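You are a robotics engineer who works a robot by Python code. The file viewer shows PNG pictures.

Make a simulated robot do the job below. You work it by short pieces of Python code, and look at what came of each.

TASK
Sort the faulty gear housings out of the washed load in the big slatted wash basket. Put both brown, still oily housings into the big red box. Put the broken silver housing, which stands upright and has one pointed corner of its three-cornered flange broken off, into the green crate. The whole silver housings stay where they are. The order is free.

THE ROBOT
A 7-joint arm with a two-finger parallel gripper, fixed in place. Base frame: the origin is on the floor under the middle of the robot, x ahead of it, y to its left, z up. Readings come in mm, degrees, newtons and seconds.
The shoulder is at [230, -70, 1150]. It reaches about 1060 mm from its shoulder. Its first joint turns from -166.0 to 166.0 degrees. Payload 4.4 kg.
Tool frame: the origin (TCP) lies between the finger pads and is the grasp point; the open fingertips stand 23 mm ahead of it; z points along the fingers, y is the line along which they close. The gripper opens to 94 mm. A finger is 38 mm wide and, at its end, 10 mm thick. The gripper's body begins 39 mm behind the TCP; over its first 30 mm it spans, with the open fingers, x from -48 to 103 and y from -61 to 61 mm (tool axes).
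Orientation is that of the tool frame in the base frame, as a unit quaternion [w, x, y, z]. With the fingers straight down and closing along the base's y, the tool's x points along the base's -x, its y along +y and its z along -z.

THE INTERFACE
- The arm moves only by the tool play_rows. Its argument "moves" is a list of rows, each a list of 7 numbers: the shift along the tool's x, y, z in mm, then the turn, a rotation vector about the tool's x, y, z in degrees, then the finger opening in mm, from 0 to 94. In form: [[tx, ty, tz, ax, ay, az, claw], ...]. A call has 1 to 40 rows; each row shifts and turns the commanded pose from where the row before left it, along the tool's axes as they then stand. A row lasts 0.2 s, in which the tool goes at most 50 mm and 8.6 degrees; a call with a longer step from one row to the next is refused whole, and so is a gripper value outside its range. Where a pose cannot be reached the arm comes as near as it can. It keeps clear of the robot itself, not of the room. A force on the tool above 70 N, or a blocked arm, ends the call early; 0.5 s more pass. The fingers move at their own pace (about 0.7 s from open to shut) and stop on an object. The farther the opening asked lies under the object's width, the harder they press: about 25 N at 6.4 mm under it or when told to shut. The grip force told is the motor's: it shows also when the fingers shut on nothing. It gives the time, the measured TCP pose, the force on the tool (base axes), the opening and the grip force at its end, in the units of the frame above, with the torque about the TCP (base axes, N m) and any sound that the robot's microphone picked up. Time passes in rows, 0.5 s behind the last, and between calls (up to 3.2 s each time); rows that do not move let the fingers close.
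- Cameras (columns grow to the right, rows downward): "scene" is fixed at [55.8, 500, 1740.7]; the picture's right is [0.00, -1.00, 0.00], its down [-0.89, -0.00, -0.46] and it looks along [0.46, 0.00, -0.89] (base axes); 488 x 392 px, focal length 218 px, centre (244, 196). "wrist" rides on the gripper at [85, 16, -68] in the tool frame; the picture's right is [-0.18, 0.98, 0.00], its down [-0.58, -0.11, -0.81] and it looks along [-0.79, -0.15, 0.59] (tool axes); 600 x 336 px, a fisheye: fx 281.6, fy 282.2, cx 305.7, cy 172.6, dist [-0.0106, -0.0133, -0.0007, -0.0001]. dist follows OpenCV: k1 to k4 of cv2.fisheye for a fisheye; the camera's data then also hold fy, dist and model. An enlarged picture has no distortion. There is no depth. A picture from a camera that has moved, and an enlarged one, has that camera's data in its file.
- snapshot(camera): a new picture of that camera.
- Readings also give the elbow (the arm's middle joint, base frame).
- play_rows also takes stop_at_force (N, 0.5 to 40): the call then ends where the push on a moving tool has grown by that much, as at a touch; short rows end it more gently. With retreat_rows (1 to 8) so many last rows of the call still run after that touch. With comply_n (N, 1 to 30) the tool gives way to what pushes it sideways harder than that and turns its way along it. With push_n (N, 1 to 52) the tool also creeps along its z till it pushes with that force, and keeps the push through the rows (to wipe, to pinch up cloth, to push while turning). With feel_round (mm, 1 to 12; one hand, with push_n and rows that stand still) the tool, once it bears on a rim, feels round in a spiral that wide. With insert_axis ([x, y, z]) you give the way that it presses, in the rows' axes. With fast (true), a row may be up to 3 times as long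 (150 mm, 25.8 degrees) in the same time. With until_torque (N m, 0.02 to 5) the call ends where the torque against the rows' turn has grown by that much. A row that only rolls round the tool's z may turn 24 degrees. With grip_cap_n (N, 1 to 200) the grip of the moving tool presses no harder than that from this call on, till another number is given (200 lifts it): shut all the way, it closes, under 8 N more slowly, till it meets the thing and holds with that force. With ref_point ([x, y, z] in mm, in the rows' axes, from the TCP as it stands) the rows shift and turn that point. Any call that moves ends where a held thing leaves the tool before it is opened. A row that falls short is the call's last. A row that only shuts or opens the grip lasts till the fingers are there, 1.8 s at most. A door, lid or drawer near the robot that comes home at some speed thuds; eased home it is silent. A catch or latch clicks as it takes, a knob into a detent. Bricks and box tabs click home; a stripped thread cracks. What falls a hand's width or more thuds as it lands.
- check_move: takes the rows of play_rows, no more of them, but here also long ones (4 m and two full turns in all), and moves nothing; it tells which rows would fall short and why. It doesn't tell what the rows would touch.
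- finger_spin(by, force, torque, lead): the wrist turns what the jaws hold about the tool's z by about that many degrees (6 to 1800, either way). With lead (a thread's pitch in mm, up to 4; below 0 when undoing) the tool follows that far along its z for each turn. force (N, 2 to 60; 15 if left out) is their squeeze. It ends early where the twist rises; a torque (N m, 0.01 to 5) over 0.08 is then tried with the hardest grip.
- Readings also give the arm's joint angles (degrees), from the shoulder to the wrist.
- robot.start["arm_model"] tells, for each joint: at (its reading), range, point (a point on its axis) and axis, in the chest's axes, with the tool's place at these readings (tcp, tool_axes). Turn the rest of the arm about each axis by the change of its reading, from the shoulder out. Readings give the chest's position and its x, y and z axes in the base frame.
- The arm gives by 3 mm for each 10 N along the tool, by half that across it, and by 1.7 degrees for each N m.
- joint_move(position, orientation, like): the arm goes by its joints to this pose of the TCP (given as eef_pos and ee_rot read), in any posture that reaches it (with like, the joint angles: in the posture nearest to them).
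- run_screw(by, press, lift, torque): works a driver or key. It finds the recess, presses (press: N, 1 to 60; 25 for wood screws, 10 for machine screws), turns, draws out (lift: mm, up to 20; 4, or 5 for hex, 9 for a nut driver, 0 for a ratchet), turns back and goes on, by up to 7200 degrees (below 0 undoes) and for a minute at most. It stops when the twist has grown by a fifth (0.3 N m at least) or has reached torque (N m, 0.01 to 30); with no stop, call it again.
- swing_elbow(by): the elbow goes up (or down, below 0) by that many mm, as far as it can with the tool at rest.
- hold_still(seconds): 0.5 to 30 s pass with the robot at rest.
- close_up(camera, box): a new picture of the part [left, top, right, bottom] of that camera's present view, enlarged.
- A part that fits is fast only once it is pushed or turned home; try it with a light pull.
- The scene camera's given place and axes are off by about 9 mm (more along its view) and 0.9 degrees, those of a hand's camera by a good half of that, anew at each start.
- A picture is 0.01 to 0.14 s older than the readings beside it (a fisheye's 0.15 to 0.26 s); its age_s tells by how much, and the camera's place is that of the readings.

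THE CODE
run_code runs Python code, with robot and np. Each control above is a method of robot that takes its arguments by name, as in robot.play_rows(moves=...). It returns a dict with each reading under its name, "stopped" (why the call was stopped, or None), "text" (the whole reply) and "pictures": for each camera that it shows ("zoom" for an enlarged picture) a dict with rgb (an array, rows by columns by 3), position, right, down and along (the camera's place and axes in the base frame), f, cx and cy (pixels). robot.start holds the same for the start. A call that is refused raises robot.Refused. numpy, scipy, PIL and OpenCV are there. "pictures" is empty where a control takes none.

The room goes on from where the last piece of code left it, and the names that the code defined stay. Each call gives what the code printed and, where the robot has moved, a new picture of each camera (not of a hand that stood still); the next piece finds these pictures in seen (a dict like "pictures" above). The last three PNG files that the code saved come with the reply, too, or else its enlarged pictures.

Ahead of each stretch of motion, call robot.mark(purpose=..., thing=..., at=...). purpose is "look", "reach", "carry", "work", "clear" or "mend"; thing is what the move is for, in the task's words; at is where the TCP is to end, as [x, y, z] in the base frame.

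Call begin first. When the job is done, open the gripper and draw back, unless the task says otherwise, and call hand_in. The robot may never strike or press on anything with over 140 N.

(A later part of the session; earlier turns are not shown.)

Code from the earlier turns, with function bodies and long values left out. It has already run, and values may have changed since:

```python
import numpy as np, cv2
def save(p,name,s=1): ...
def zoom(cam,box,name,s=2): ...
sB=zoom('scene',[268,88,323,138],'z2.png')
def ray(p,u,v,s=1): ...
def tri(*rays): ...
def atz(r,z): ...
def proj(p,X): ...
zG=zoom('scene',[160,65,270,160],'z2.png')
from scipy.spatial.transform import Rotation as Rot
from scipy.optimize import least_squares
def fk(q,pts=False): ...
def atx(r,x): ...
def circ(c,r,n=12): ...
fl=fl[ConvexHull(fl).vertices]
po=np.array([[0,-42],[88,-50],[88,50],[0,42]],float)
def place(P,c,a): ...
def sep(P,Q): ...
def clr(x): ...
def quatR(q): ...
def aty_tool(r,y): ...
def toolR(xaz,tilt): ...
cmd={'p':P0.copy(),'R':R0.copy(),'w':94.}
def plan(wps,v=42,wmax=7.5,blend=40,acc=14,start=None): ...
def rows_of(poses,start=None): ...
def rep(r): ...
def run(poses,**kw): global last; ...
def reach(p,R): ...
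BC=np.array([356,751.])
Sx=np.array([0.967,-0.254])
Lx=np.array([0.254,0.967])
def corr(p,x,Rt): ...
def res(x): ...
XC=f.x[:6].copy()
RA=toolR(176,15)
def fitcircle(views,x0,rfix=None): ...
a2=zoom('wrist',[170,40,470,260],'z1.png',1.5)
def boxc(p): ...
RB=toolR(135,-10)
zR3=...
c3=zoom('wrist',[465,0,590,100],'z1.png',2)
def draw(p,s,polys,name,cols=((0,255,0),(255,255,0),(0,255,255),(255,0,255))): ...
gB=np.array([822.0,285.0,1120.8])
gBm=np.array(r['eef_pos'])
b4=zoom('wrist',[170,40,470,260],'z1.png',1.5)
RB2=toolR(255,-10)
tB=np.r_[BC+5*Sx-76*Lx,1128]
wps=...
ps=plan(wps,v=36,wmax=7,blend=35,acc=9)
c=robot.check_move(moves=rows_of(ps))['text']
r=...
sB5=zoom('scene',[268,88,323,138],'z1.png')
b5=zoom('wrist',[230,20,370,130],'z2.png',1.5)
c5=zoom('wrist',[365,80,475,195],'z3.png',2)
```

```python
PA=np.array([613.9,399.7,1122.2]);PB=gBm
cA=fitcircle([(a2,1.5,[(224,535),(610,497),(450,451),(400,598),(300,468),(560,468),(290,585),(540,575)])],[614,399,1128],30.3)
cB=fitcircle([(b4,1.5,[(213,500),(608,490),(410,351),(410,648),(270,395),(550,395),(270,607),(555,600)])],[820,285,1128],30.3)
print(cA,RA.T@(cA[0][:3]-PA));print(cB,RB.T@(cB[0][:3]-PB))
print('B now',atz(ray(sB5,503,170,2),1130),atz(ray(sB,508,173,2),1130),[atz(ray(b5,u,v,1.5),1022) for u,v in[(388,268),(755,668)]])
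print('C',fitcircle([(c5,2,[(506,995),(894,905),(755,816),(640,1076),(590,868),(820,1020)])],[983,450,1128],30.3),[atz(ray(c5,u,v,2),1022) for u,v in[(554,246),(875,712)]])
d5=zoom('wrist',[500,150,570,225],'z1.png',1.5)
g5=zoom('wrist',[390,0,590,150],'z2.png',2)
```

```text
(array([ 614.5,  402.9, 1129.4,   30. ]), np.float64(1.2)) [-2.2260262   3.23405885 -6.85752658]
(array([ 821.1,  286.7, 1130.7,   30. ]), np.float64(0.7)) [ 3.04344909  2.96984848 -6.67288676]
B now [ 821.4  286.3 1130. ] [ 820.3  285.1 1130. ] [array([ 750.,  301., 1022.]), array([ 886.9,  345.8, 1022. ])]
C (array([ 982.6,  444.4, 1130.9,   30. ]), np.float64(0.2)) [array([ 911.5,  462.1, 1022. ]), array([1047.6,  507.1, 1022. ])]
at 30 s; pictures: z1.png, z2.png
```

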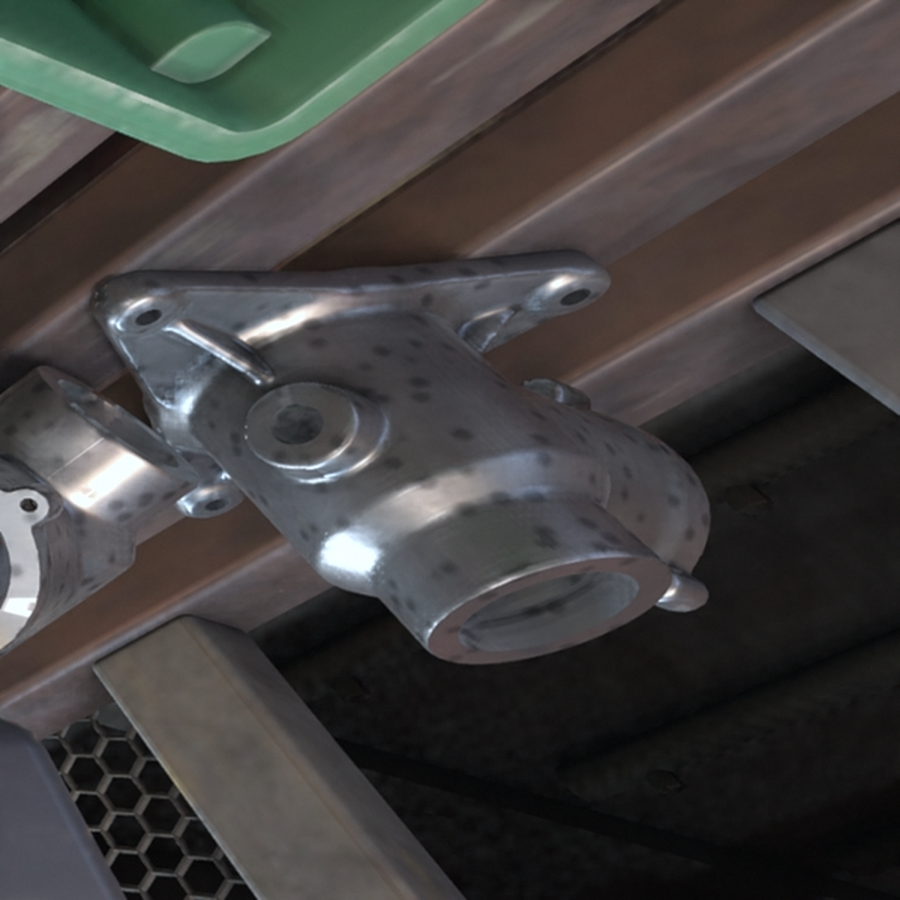

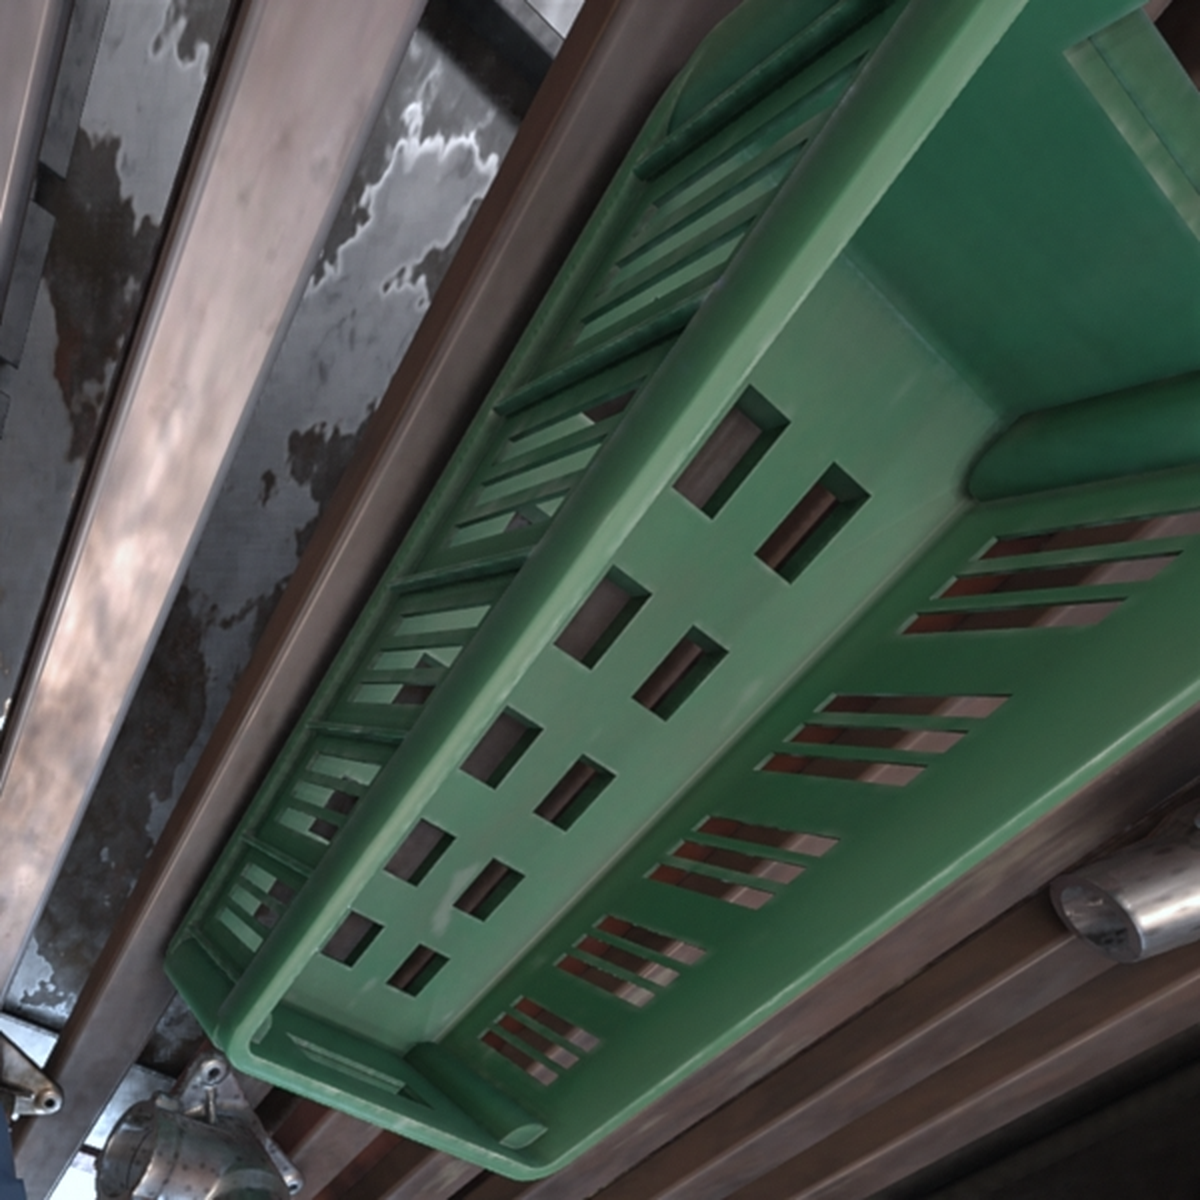

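```python
cmd['w']=0.
gB=np.array([822.8,286.5,1116.8])
robot.mark(purpose='mend',thing='second brown oily housing, grip anew after the slip',at=[float(x) for x in gB])
ps=plan([([800,296,1262],toolR(143,-10),84),(gB-42*RB[:,2],RB,84)],v=40,blend=35,acc=14)
r=run(ps)
b6=zoom('wrist',[190,0,450,130],'z1.png',1.5)
r=run(plan([(gB,RB,84)],v=20,acc=12),stop_at_force=4)
b7=zoom('wrist',[170,40,470,260],'z2.png',1.5)
```

```text
{'stopped': None, 'time': 31.8, 'eef_pos': [827.6, 281.7, 1156.6], 'ft_force': [-0.2, -0.4, 0.1], 'torque': [0.03, -0.02, -0.01], 'width': 84.0, 'grasp_force': 0.0, 'joint angles': [-27.3, 37.4, 1.2, 81.5, 9.8, 64.1, 68.9], 'elbow': [509.0, 78.3, 1495.8]}
  > joints allow a turn about the tool's z of: [130.0, -290.0]
  err [-0.4  0.4 -1.6] [-0.3 -0.1  0.2]
{'stopped': "stopped in row 4: the force on the tool changed by as much as was asked; the commanded pose now lies on the row's line, as far along as the tool got", 'time': 34.4, 'eef_pos': [821.8, 283.0, 1119.4], 'ft_force': [1.0, -0.3, 1.9], 'torque': [-0.08, 0.05, 0.03], 'width': 84.0, 'grasp_force': 0.0, 'joint angles': [-27.7, 39.1, 1.3, 83.9, 10.0, 59.9, 68.6], 'elbow': [519.1, 83.0, 1485.4]}
  > joints allow a turn about the tool's z of: [130.0, -290.0]
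  > stopped in row 4: the force on the tool changed by as much as was asked; the commanded pose now lies on the row's line, as far along as the tool got
  err [-1.  -3.5  2.6] [-0.2 -0.1  0.2]
at 34 s; pictures: scene, wrist, z1.png, z2.png
```

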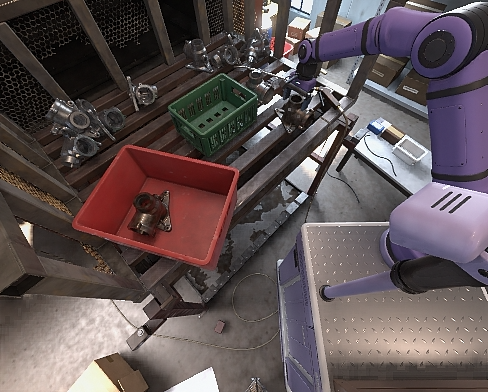

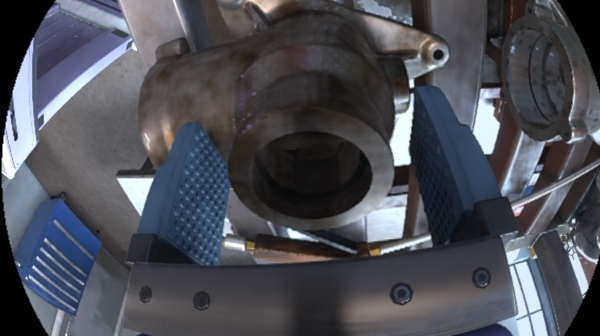

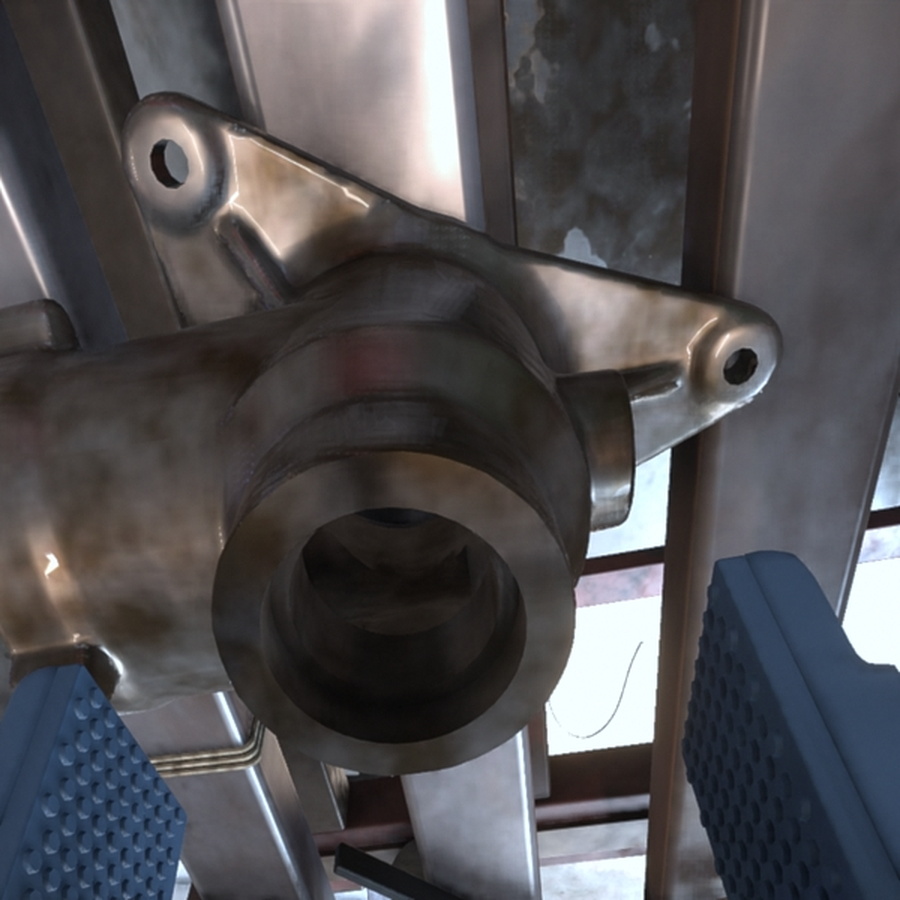

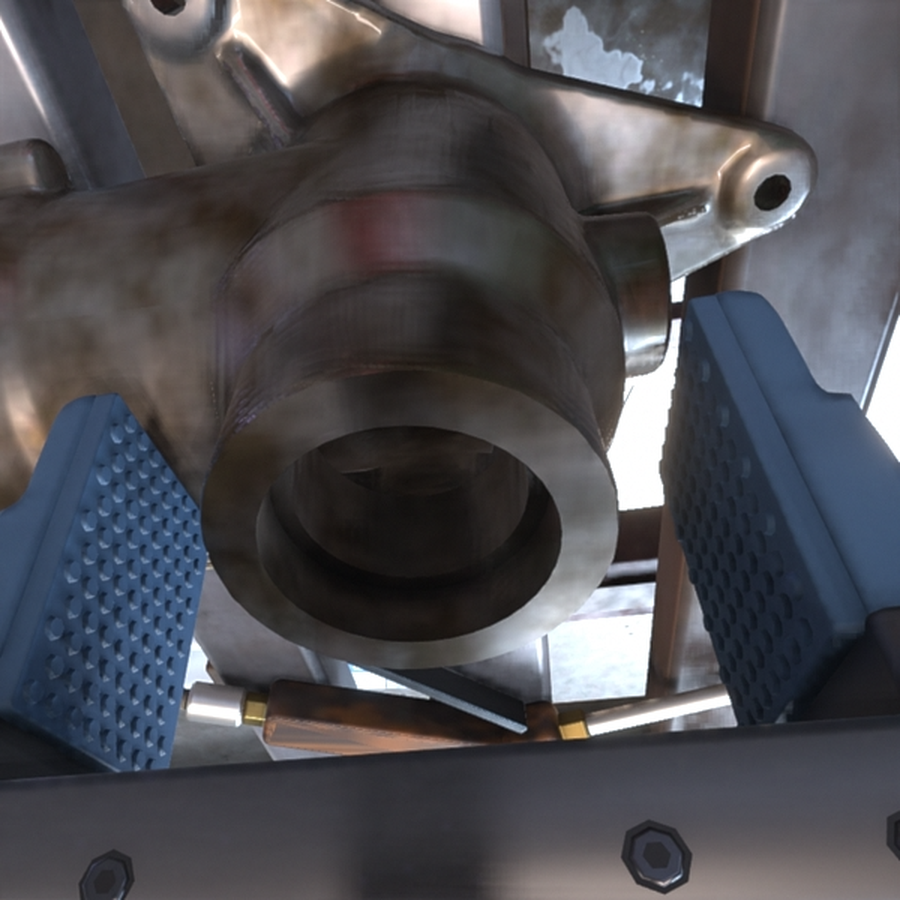

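```python
p=cmd['p']+[0,0.8,1.5];R=cmd['R'].copy()
r=run([(p,R,70),(p,R,0),(p,R,0)])
gBm=np.array(r['eef_pos'])
b8=zoom('wrist',[170,40,470,260],'z1.png',1.5)
r=run([(p+[0,0,z],R,0) for z in(1.5,3.5,6,8,9,9,9)])
b9=zoom('wrist',[170,40,470,260],'z2.png',1.5)
```

```text
{'stopped': None, 'time': 35.6, 'eef_pos': [824.4, 284.9, 1119.8], 'ft_force': [-0.9, -1.3, -0.2], 'torque': [0.05, 0.16, 0.11], 'width': 58.7, 'grasp_force': 25.0, 'joint angles': [-27.7, 39.2, 1.3, 83.6, 10.0, 60.3, 68.7], 'elbow': [519.1, 83.0, 1485.4]}
  > mean force: [-0.47, -1.4, 0.1]
  > joints allow a turn about the tool's z of: [130.0, -290.0]
  err [ 2.6  1.1 -1.1] [0.2 0.2 0. ]
{'stopped': None, 'time': 37.5, 'eef_pos': [825.2, 287.5, 1131.2], 'ft_force': [-0.4, -0.3, -11.5], 'torque': [0.07, -0.06, -0.02], 'width': 58.7, 'grasp_force': 25.3, 'joint angles': [-27.8, 38.7, 1.3, 82.9, 10.0, 61.5, 68.9], 'elbow': [512.8, 83.9, 1490.0]}
  > mean force: [-0.06, 0.02, -12.27]
  > joints allow a turn about the tool's z of: [130.0, -290.0]
  err [3.4 3.7 1.3] [0.2 0.2 0. ]
at 38 s; pictures: scene, wrist, z1.png, z2.png
```

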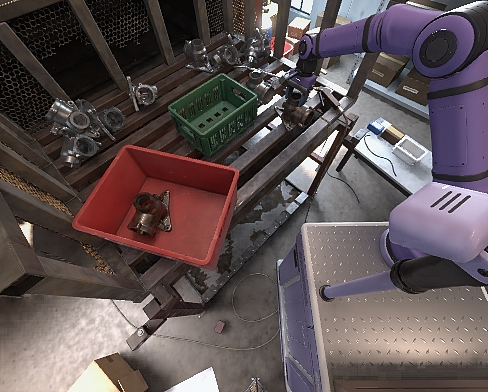

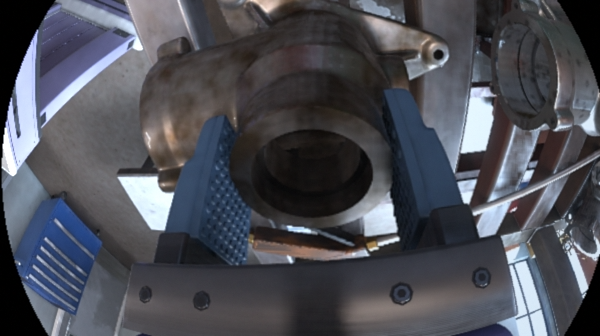

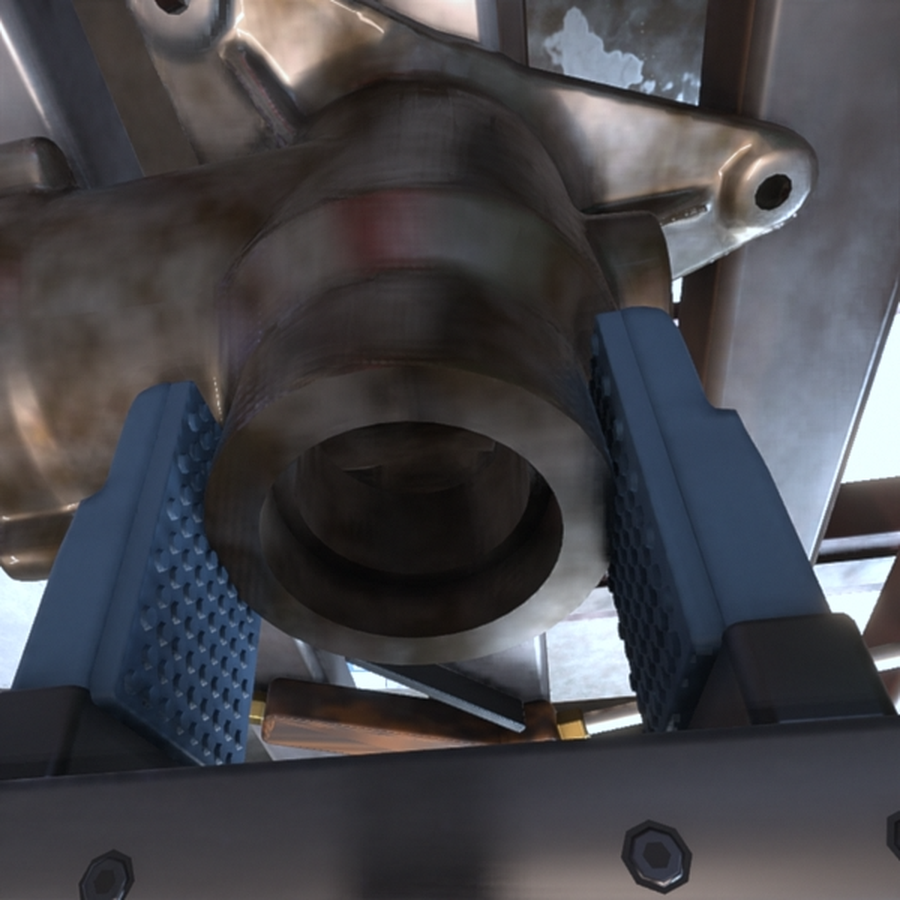

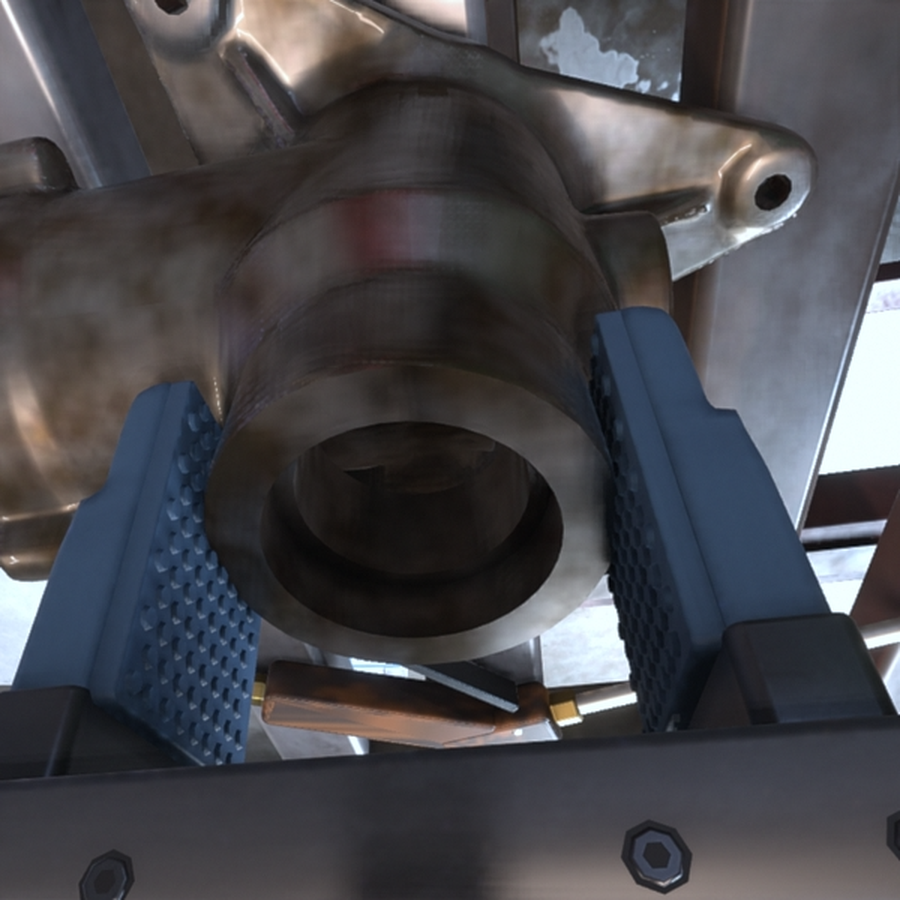

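```python
wps=[([812,288,1170],RB,0),([585,425,1338],toolR(195,-10),0),([455,555,1342],toolR(236,-10),0),(np.r_[tB[:2],1340],RB2,0),(tB+[0,0,36],RB2,0)]
ps=plan(wps,v=27,wmax=6,blend=40,acc=4.5)
print(len(ps),[(p.round().tolist(),reach(p,R)) for p,R,w in ps])
pp=np.array([cmd['p']]*2+[p for p,_,_ in ps]+[ps[-1][0]]);print('max acc m/s2',np.linalg.norm(np.diff(pp,2,axis=0),axis=1).max()/40)
c=robot.check_move(moves=rows_of(ps))['text'];print(c)
if 'every row' in c:
    robot.mark(purpose='carry',thing='second brown oily housing to the red box',at=[float(x) for x in tB])
    r=run(ps)
    zR4=zoom('scene',[65,125,255,280],'z1.png')
    w4=zoom('wrist',[0,0,300,260],'z2.png',1.5)
    b10=zoom('wrist',[170,40,470,260],'z3.png',1.5)
```

```text
39 [([821.0, 284.0, 1133.0], 713), ([819.0, 285.0, 1140.0], 714), ([816.0, 286.0, 1151.0], 715), ([808.0, 291.0, 1163.0], 714), ([797.0, 297.0, 1178.0], 713), ([781.0, 307.0, 1193.0], 711), ([762.0, 318.0, 1207.0], 708), ([743.0, 330.0, 1221.0], 707), ([724.0, 341.0, 1235.0], 706), ([705.0, 353.0, 1250.0], 706), ([685.0, 364.0, 1264.0], 707), ([666.0, 376.0, 1278.0], 709), ([647.0, 387.0, 1292.0], 712), ([628.0, 399.0, 1306.0], 716), ([609.0, 411.0, 1320.0], 721), ([590.0, 424.0, 1330.0], 726), ([571.0, 440.0, 1337.0], 732), ([553.0, 457.0, 1339.0], 738), ([534.0, 476.0, 1340.0], 745), ([515.0, 495.0, 1340.0], 753), ([497.0, 513.0, 1341.0], 762), ([478.0, 532.0, 1341.0], 771), ([460.0, 551.0, 1342.0], 781), ([441.0, 570.0, 1342.0], 792), ([423.0, 589.0, 1341.0], 803), ([405.0, 608.0, 1341.0], 816), ([387.0, 627.0, 1341.0], 829), ([369.0, 647.0, 1340.0], 842), ([355.0, 662.0, 1335.0], 851), ([346.0, 672.0, 1322.0], 853), ([342.0, 676.0, 1301.0], 849), ([342.0, 676.0, 1275.0], 839), ([342.0, 676.0, 1248.0], 830), ([342.0, 676.0, 1223.0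], 822), ([342.0, 676.0, 1203.0], 816), ([342.0, 676.0, 1186.0], 812), ([342.0, 676.0, 1175.0], 809), ([342.0, 676.0, 1167.0], 807), ([342.0, 676.0, 1164.0], 806)]
max acc m/s2 0.2723128965737366
every row is in reach
{'stopped': None, 'time': 45.8, 'eef_pos': [343.8, 678.6, 1164.2], 'ft_force': [-0.2, 0.5, -12.6], 'torque': [0.01, 0.06, 0.02], 'width': 58.7, 'grasp_force': 24.7, 'joint angles': [-69.1, 51.1, 26.3, 58.7, -17.9, 83.8, 16.6], 'elbow': [348.2, 297.9, 1416.2]}
  > joints allow a turn about the tool's z of: [170.0, -210.0]
  err [2.3 2.4 0.2] [-0.2 -0.2 -0.1]
at 46 s; pictures: scene, wrist, z1.png, z2.png, z3.png
```

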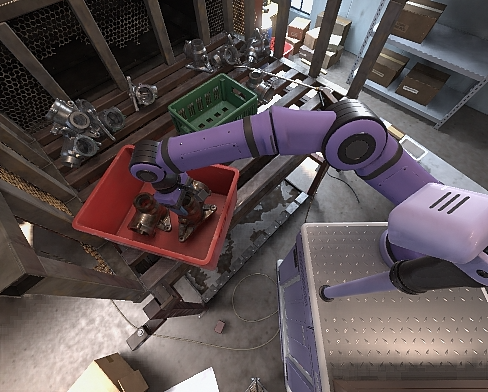

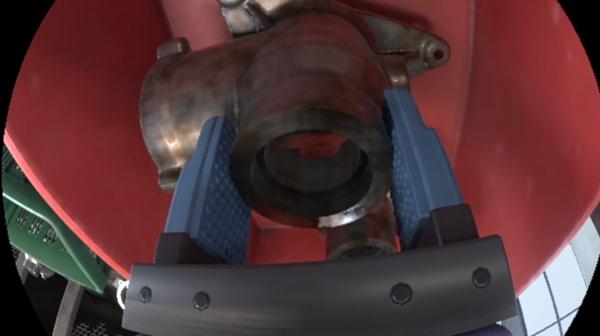

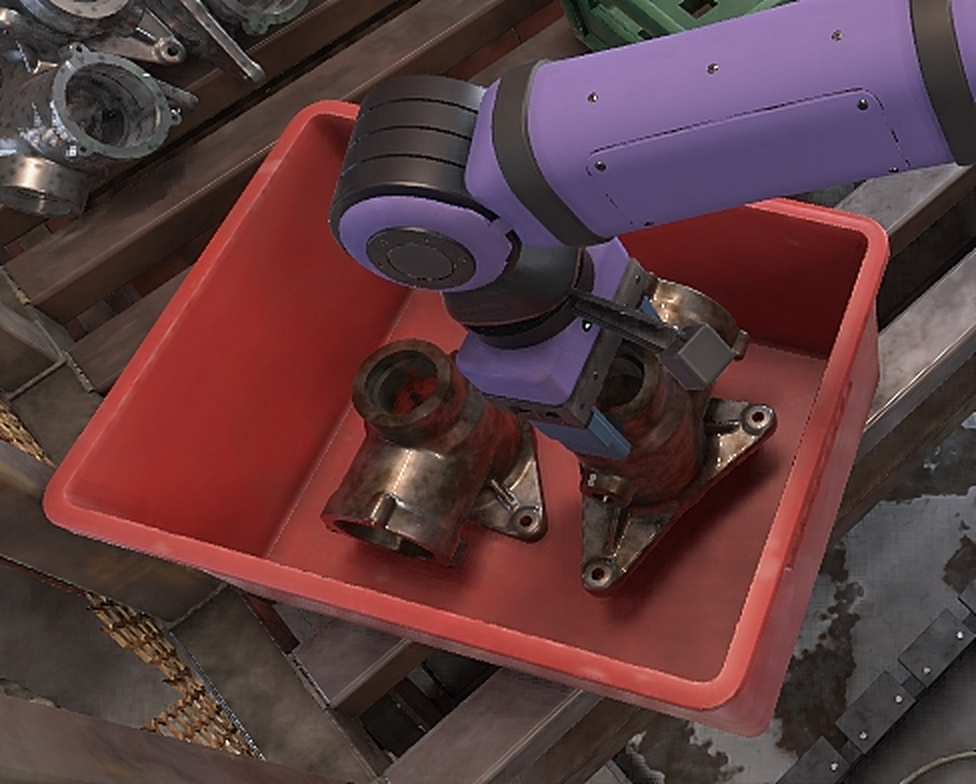

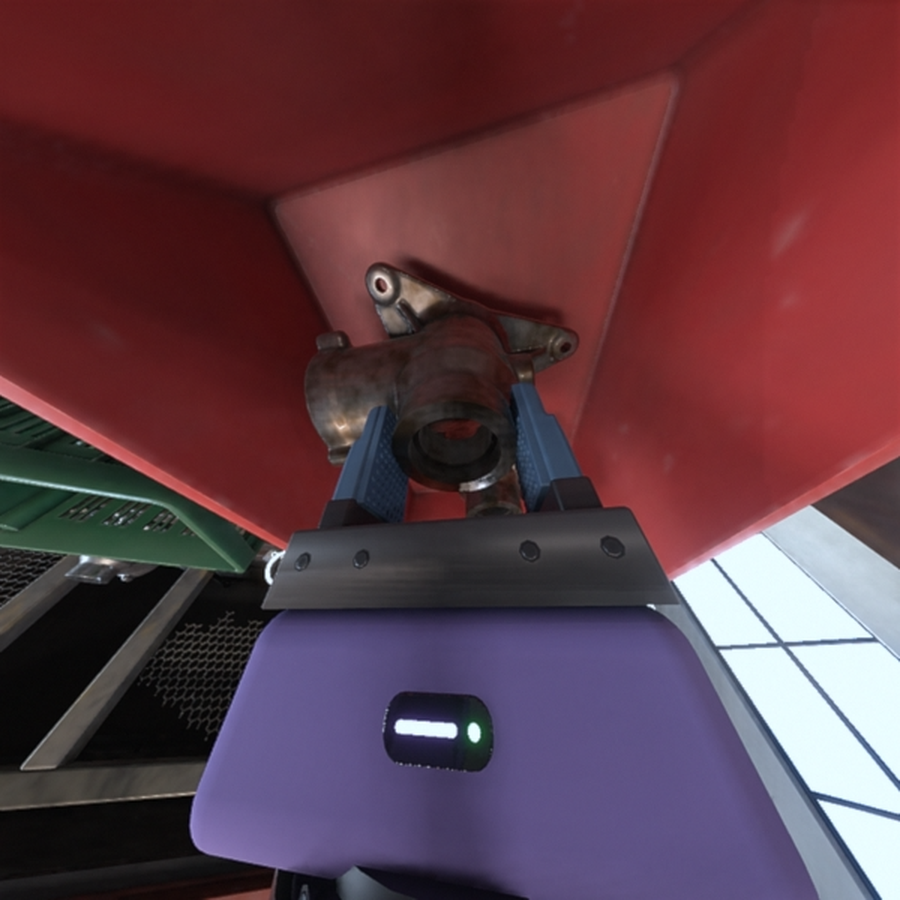

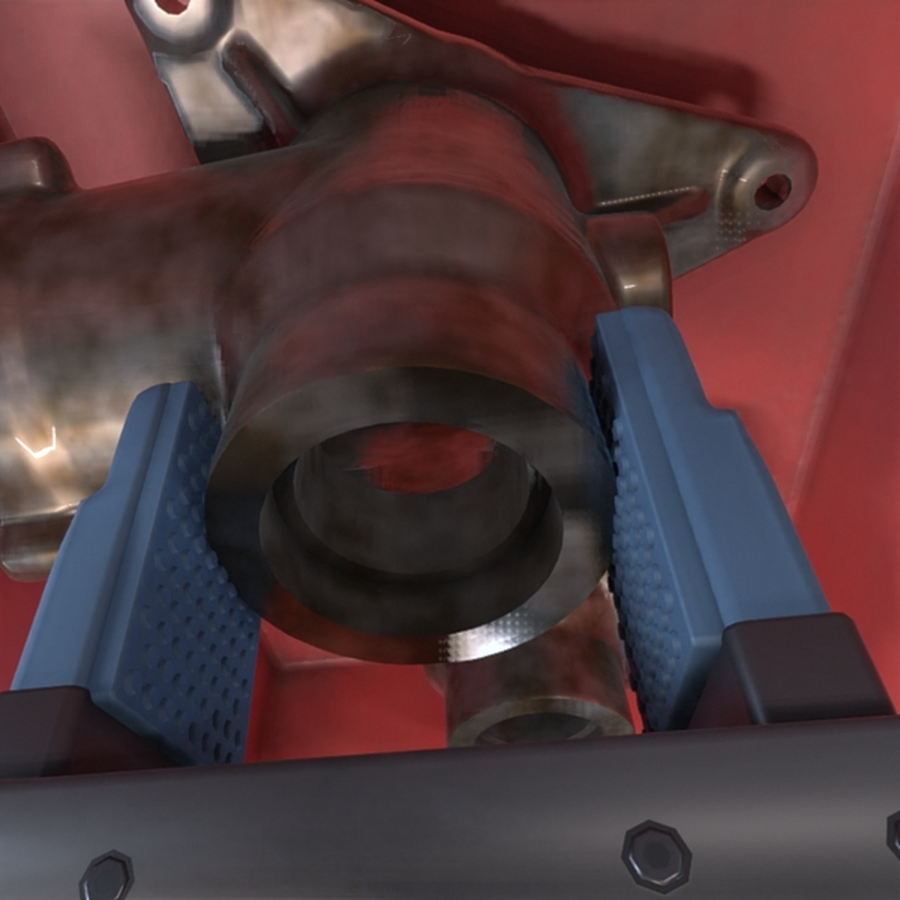

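```python
r=run(plan([(np.r_[tB[:2],1115],RB2,0)],v=12,acc=10),stop_at_force=8)
if r['stopped'] and r['eef_pos'][2]<1131:
    p=cmd['p'].copy();R=cmd['R'].copy()
    robot.mark(purpose='clear',thing='second brown oily housing',at=[float(x) for x in p+[0,0,60]])
    r=run([(p+[0,0,-1.5],R,0),(p+[0,0,-1.5],R,82)])
# crate geometry
hs=[(377,502),(444,456),(508,411),(571,367)];hw=[(680,672),(575,792),(488,890),(417,970)]
for a,b in zip(hs,hw):print(tri(ray(zG,*a,2),ray(g5,*b,2)))
print('rim corner',tri(ray(zG,545,74,2),ray(g5,535,1170,2)),tri(ray(zG,828,245,2),ray(g5,240,1058,2)),'post',tri(ray(zG,549,121,2),ray(g5,523,1135,2)))
for z in(1140,1150,1160):
    P=np.array([atz(ray(zG,u,v,2),z) for u,v in [(545,82),(820,247),(385,563),(118,345)]]);print(z,P[:,:2].tolist(),P.mean(0))
```

```text
{'stopped': "stopped in row 5: the force on the tool changed by as much as was asked; the commanded pose now lies on the row's line, as far along as the tool got", 'time': 48.4, 'eef_pos': [345.5, 677.4, 1123.7], 'ft_force': [0.4, -0.2, -10.3], 'torque': [-0.02, 0.07, 0.0], 'width': 58.7, 'grasp_force': 25.5, 'joint angles': [-68.1, 52.9, 27.4, 61.5, -19.8, 79.8, 17.7], 'elbow': [356.3, 302.0, 1402.2]}
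  > joints allow a turn about the tool's z of: [180.0, -210.0]
  > stopped in row 5: the force on the tool changed by as much as was asked; the commanded pose now lies on the row's line, as far along as the tool got
  err [4.  1.2 8.7] [ 0.1 -0.1 -0.1]
{'stopped': None, 'time': 49.1, 'eef_pos': [344.6, 679.9, 1123.2], 'ft_force': [0.3, 0.6, 1.7], 'torque': [-0.01, -0.07, -0.01], 'width': 81.8, 'grasp_force': 0.1, 'joint angles': [-68.2, 53.2, 27.3, 61.1, -19.8, 79.9, 17.6], 'elbow': [358.1, 303.9, 1400.7]}
  > joints allow a turn about the tool's z of: [180.0, -210.0]
  err [-0.9  2.5  1. ] [0. 0. 0.]
(array([ 793. ,  696. , 1011.6]), [2.7, 2.7])
(array([ 827.9,  661.8, 1011.3]), [2.6, 2.6])
(array([ 863.7,  627.9, 1010.1]), [2.0, 2.0])
(array([ 898. ,  593.2, 1010.6]), [1.6, 1.6])
rim corner (array([ 978.5,  600.3, 1133.9]), [1.0, 1.0]) (array([ 831.5,  452.3, 1141.7]), [0.3, 0.3]) post (array([ 960.8,  598.9, 1120. ]), [1.8, 1.8])
1140 [[960.8, 598.5], [831.9, 455.9], [624.2, 652.9], [761.7, 792.8]] [ 794.65   625.025 1140.   ]
1150 [[945.7, 596.9], [818.9, 456.7], [614.8, 650.3], [750.0, 787.9]] [ 782.35  622.95 1150.  ]
1160 [[930.6, 595.2], [806.0, 457.4], [605.3, 647.8], [738.2, 783.1]] [ 770.025  620.875 1160.   ]
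at 49 s; pictures: scene, wrist
```

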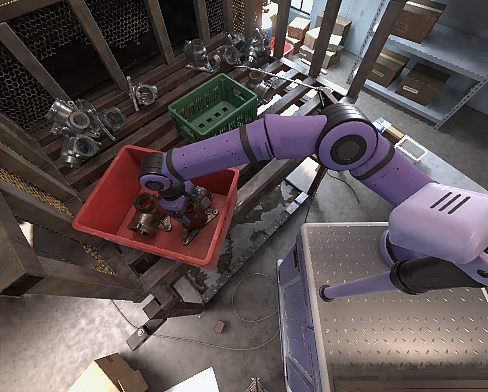

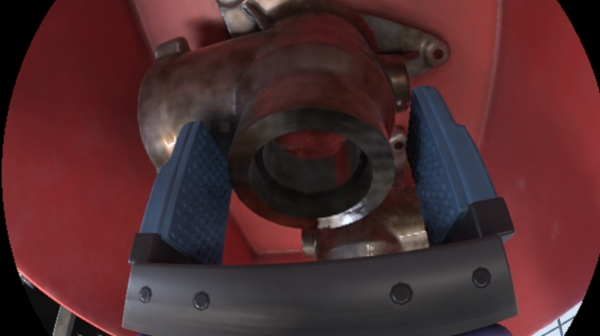

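```python
print([atz(ray(g5,*b,2),1018) for b in [(575,792),(502,747),(730,450),(350,938)]])
print([atz(ray(g5,*b,2),1018) for b in [(850,255),(1000,415),(960,500),(440,1030),(400,1058),(285,1005)]])
GC=np.array([785,624.]);GL=np.array([np.cos(np.radians(-44.3)),np.sin(np.radians(-44.3))]);GS=np.array([-GL[1],GL[0]])
whole=np.vstack([fl,po])
# broken: far side corner (housing +y side: port 225deg -> +y is 315deg) removed
brk=np.vstack([fl[fl[:,1]<46],[[45,45],[0,55]],po])
for a in range(225,330,10):
    o=[]
    for H in(whole,brk):
        Q=place(H,np.zeros(2),a);s=Q@GS;l=Q@GL;o+=[round(np.ptp(s)),round((s.max()+s.min())/2),round(np.ptp(l)),round((l.max()+l.min())/2)]
    print(a,o)
print('neg');
for a in range(215,120,-10):
    o=[]
    for H in(whole,brk):
        Q=place(H,np.zeros(2),a);s=Q@GS;l=Q@GL;o+=[round(np.ptp(s)),round((s.max()+s.min())/2),round(np.ptp(l)),round((l.max()+l.min())/2)]
    print(a,o)
```

```text
[array([ 827. ,  660.1, 1018. ]), array([ 789.1,  622.7, 1018. ]), array([ 720.1,  690.4, 1018. ]), array([ 856.2,  552.6, 1018. ])]
[array([ 684.4,  711.7, 1018. ]), array([ 754.2,  780.4, 1018. ]), array([ 776.7,  779.5, 1018. ]), array([ 945.9,  607.6, 1018. ]), array([ 957.7,  584.1, 1018. ]), array([ 883.8,  513.3, 1018. ])]
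225 [191, 7, 154, 0, 191, 7, 132, -11]
235 [196, 3, 152, 6, 196, 3, 133, -3]
245 [196, -1, 146, 13, 196, -1, 136, 8]
255 [192, -5, 145, 16, 192, -5, 143, 15]
265 [181, -9, 164, 13, 181, -9, 164, 13]
275 [166, -12, 180, 10, 166, -12, 180, 10]
285 [147, -15, 191, 6, 147, -15, 191, 6]
295 [145, -14, 196, 2, 138, -18, 196, 2]
305 [151, -7, 196, -2, 137, -15, 196, -2]
315 [154, 0, 191, -7, 132, -11, 191, -7]
325 [152, 6, 196, -3, 133, -3, 196, -3]
neg
215 [196, 2, 151, -7, 196, 2, 137, -15]
205 [196, -2, 145, -14, 196, -2, 138, -18]
195 [191, -6, 147, -15, 191, -6, 147, -15]
185 [180, -10, 166, -12, 180, -10, 166, -12]
175 [164, -13, 181, -9, 164, -13, 181, -9]
165 [145, -16, 192, -5, 143, -15, 192, -5]
155 [146, -13, 196, -1, 136, -8, 196, -1]
145 [152, -6, 196, 3, 133, 3, 196, 3]
135 [154, 0, 191, 7, 132, 11, 191, 7]
125 [151, 7, 196, 2, 137, 15, 196, 2]
at 49 s; pictures: none, as the robot has not moved
```

```python
GC=np.array([787,623.5]);Cax=np.array([984,448.])
def graspC(ax,ztop,xaz,t):
    R=toolR(xaz,-t);mid=np.r_[ax,ztop-11];return mid-R@np.array([-5.5,0,4.0]),R
def ik(poses,q):
    out=[];q=np.array(q,float)
    for p,R,w in poses:
        q0=q.copy()
        def res(x):
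            P,M=fk(x);return np.r_[P-p,5*np.degrees(Rot.from_matrix(R.T@M).as_rotvec()),0.02*(x-q0)]
        q=least_squares(res,q).x;out.append(q.copy())
    return np.array(out)
def check(poses,start=None):
    idx=list(range(len(poses)))
    if len(poses)>40: idx=sorted(set(np.linspace(0,len(poses)-1,40).round().astype(int)))
    return robot.check_move(moves=rows_of([poses[i] for i in idx],start))['text']
for xp,t,dl in[(342,34,58),(345,33,57)]:
    gC,RC=graspC(Cax,1130,xp,t);preC=gC-70*RC[:,2]
    p=cmd['p']
    ps1=plan([(p+[0,2,70],RB2,82),([375,675,1265],toolR(262,-12),84),([860,490,1265],toolR(xp-8,-t+3),86),(preC,RC,86)],v=44,wmax=8,blend=35,acc=14)
    ps2=plan([(gC,RC,84)],start=ps1[-1])
    Q=place(whole,np.zeros(2),225+dl);off=np.array([(Q@GS).max()+(Q@GS).min(),(Q@GL).max()+(Q@GL).min()])/2
    axT=GC-off[0]*GS-off[1]*GL
    tC,RT=graspC(axT,1139,xp+dl,t)
    ps3=plan([(gC+[-3,-4,35],RC,0),([935,425,1292],toolR(xp+30,-t),0),(np.r_[tC[:2],1295],RT,0),(tC,RT,0)],v=27,wmax=6,blend=35,acc=4.5,start=ps2[-1])
    al=ps1+ps2+ps3;qs=ik(al,r['joint angles'])
    print(xp,t,dl,gC.round(),tC.round(),len(ps1),len(ps3),[reach(a,b) for a,b,_ in al])
    print(qs[[len(ps1)-1,len(ps1)+len(ps2)-1,-12,-1]].round(),qs[:,6].min().round())
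    print(check(al))
```

```text
342 34 58 [ 986.  447. 1125.] [ 794.  640. 1134.] 21 28 [801, 807, 817, 832, 841, 841, 838, 836, 835, 834, 834, 835, 837, 840, 844, 849, 853, 853, 855, 856, 857, 858, 860, 863, 866, 867, 867, 867, 866, 862, 856, 847, 838, 830, 825, 823, 824, 825, 828, 831, 835, 840, 845, 851, 854, 851, 844, 837, 831, 826, 823, 821, 820, 819]
[[ -34.   61.   26.   39.  -56.   72. -105.]
 [ -33.   68.   26.   33.  -57.   69. -107.]
 [ -34.   54.   44.   45.  -52.   61. -145.]
 [ -36.   60.   40.   55.  -58.   47. -139.]] -149.0
every row is in reach
345 33 57 [ 986.  447. 1125.] [ 794.  640. 1134.] 21 28 [801, 807, 817, 832, 841, 841, 838, 835, 834, 832, 832, 833, 834, 837, 841, 846, 850, 850, 851, 853, 854, 854, 857, 860, 863, 865, 865, 865, 864, 860, 854, 845, 837, 830, 826, 824, 825, 826, 829, 833, 837, 842, 847, 853, 856, 853, 846, 839, 833, 828, 825, 823, 822, 821]
[[ -32.   60.   27.   41.  -55.   70. -107.]
 [ -32.   67.   27.   35.  -56.   68. -109.]
 [ -34.   54.   45.   44.  -52.   62. -149.]
 [ -36.   61.   42.   54.  -57.   48. -143.]] -152.0
every row is in reach
at 49 s; pictures: scene, wrist
```

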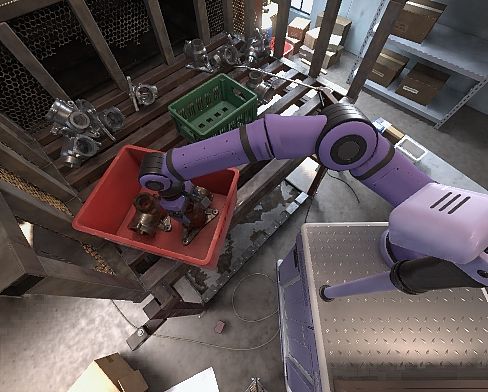

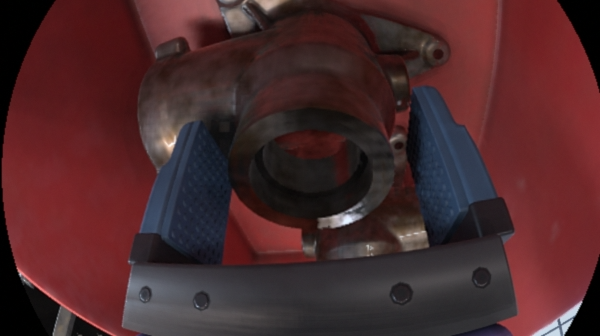

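```python
gC,RC=graspC(Cax,1130,345,33);preC=gC-70*RC[:,2]
p=cmd['p'].copy()
ps1=plan([(p+[0,2,70],RB2,82),([375,675,1265],toolR(262,-12),84),([860,490,1265],toolR(337,-30),86),(preC,RC,86)],v=44,wmax=8,blend=35,acc=14)
robot.mark(purpose='reach',thing='broken silver housing',at=[float(x) for x in gC])
r=run(ps1)
P6=np.array(r['eef_pos']);R6=quatR(r['ee_rot'])
c6=zoom('wrist',[190,0,450,150],'z1.png',2)
zR6=zoom('scene',[65,125,255,280],'z2.png')
s6=zoom('scene',[205,10,315,110],'z3.png')
```

```text
{'stopped': None, 'time': 53.8, 'eef_pos': [947.9, 458.7, 1182.7], 'ft_force': [-0.3, -0.5, -0.2], 'torque': [0.0, 0.02, 0.0], 'width': 85.8, 'grasp_force': 0.1, 'joint angles': [-33.1, 59.9, 25.7, 41.3, -54.0, 69.9, -107.3], 'elbow': [574.8, 178.5, 1351.8]}
  > joints allow a turn about the tool's z of: [290.0, -60.0]
  err [-1.6  1.5 -1.4] [-0.2 -0.  -0.1]
at 54 s; pictures: scene, wrist, z1.png, z2.png, z3.png
```

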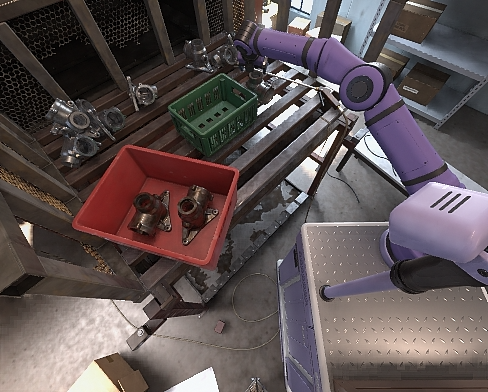

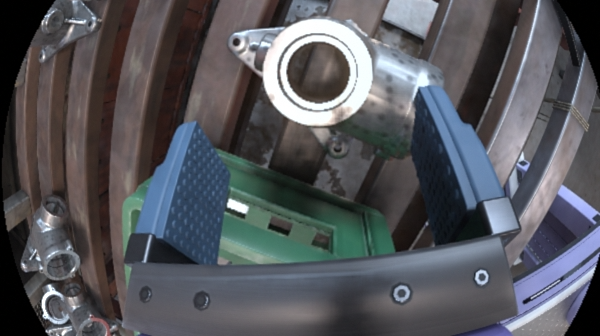

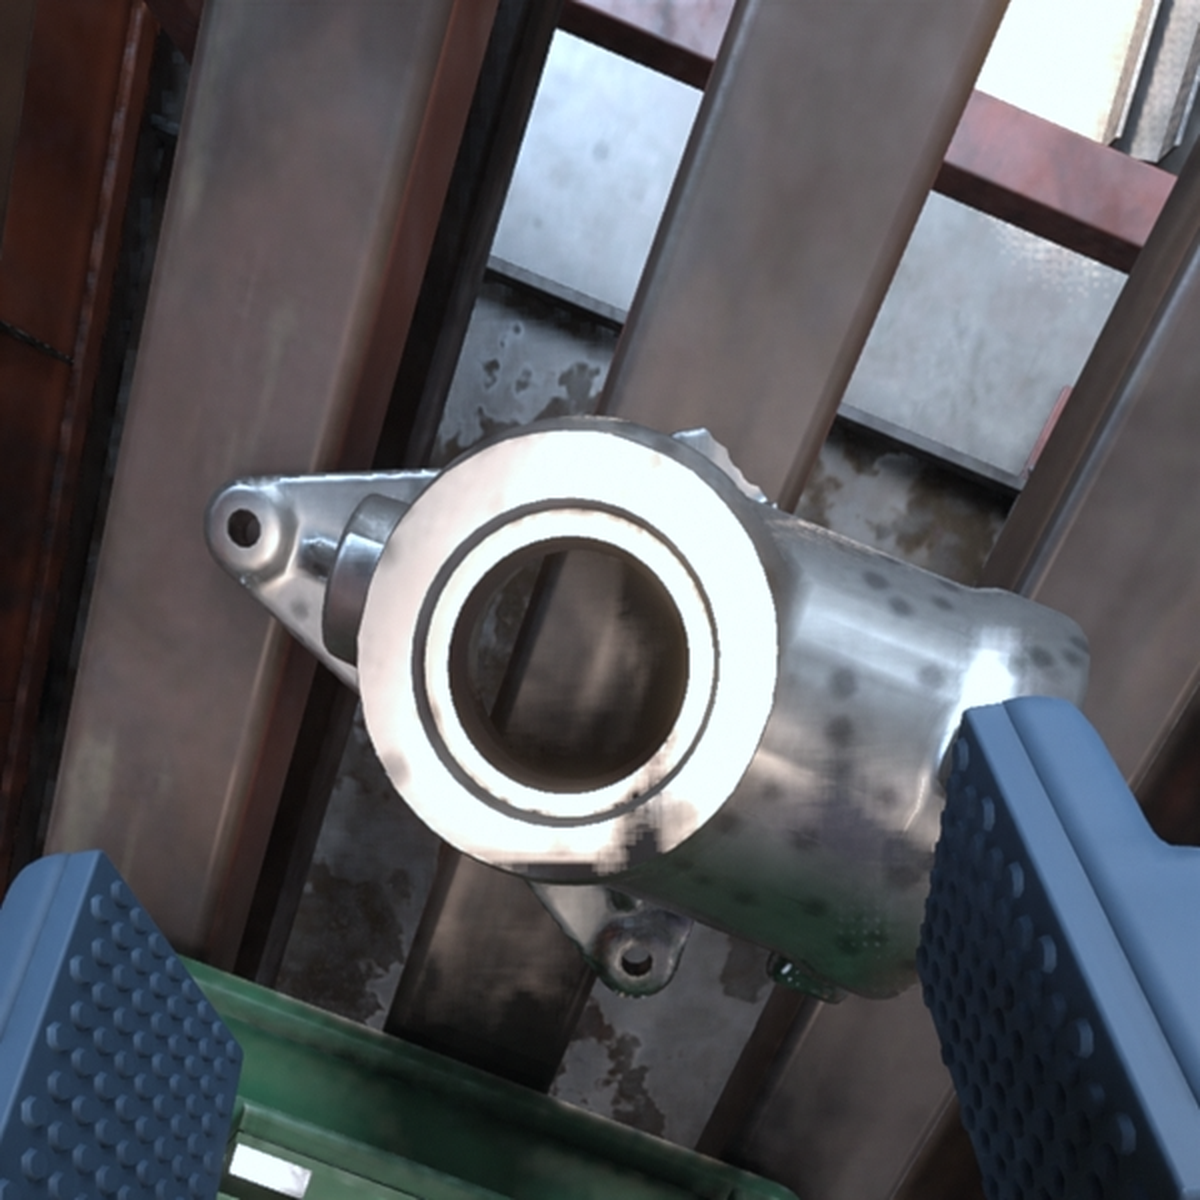

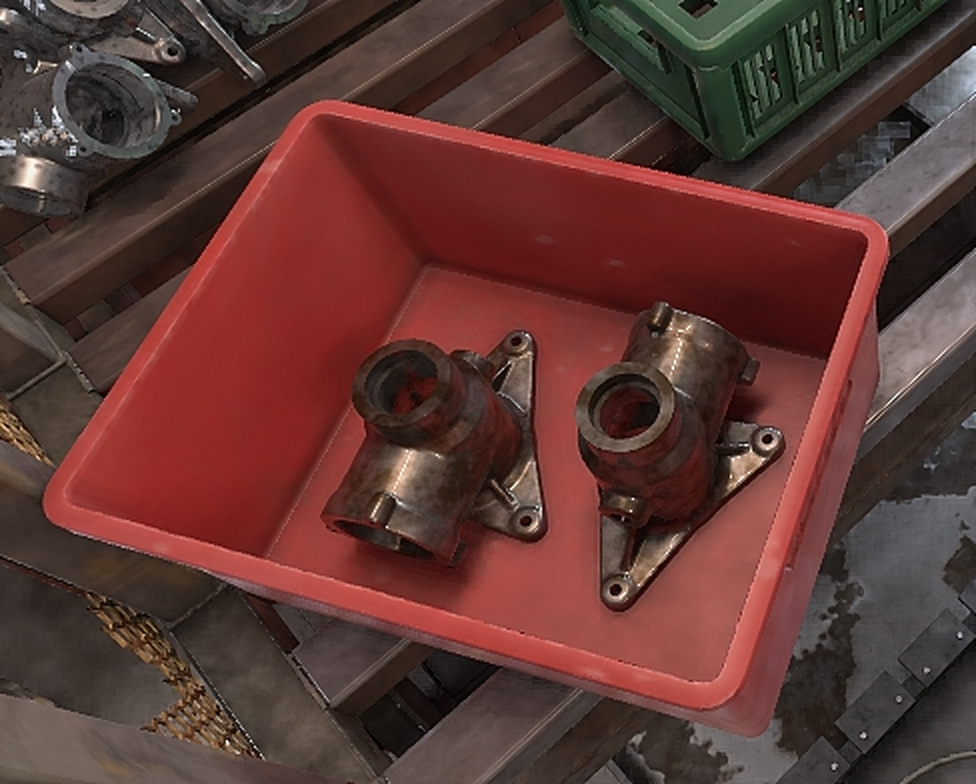

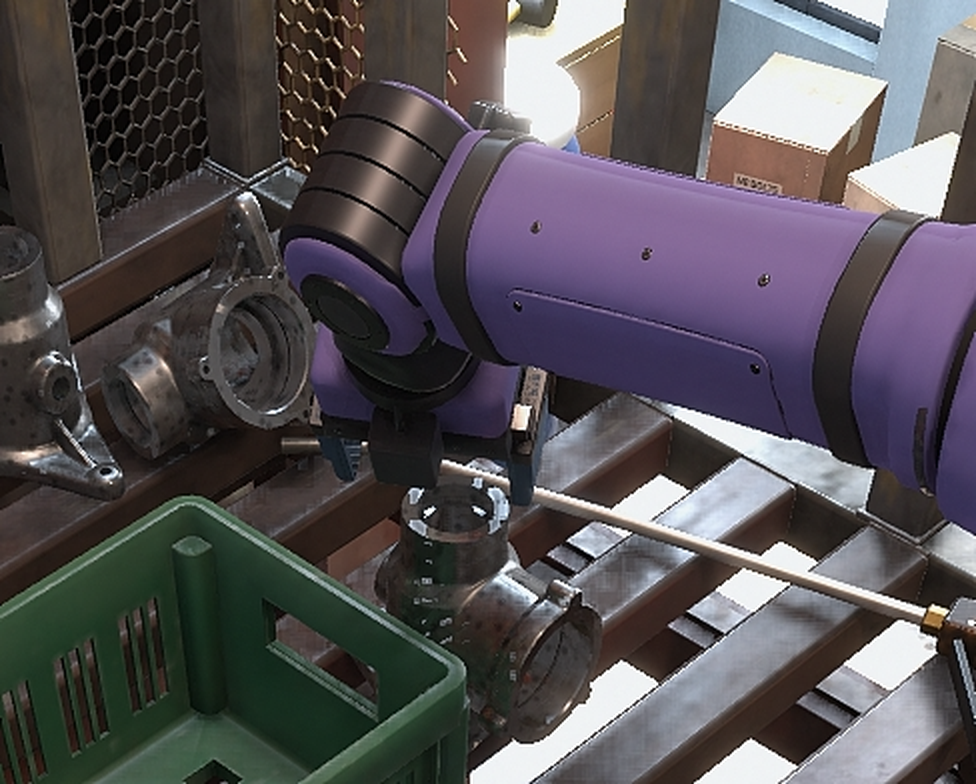

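```python
pts6=[(358,655),(778,650),(570,430),(405,520),(725,505),(420,810),(725,800),(570,868)]
print('raw',fitcircle([(c6,2,pts6)],[984,448,1130],30.3),'cal',fitcircle([(corr(c6,XC,R6),2,pts6)],[984,448,1130],30.3))
print('holes',tri(ray(c6,243,527,2),ray(c5,875,712,2)),tri(ray(c6,636,960,2),ray(c5,554,246,2),ray(c3,606,554,2)))
print('stump',[atz(ray(c6,u,v,2),1020) for u,v in[(705,430),(770,502)]])
W6=seen['wrist']
def gc(p): d=np.array(p[:2])-GC; return np.array([d@GS,d@GL]).round(1)
print('crate wall bottom',[gc(atz(ray(c6,u,v,2),1010)) for u,v in[(185,958),(450,1052),(740,1168)]])
g6=zoom('wrist',[200,140,420,275],'z1.png',1.5)
```

```text
raw (array([ 977.7,  445.1, 1129.7,   30. ]), np.float64(0.8)) cal (array([ 981.3,  445.7, 1119.6,   30. ]), np.float64(0.8))
holes (array([1036.7,  505.3, 1033.3]), [1.5, 1.5]) (array([ 905.1,  460.7, 1029.9]), [0.9, 1.1, 1.2])
stump [array([1012.5,  402.4, 1020. ]), array([ 992.7,  393.9, 1020. ])]
crate wall bottom [array([ 87.1, 142.8]), array([  4. , 145.2]), array([-90.5, 143.6])]
at 54 s; pictures: z1.png
```

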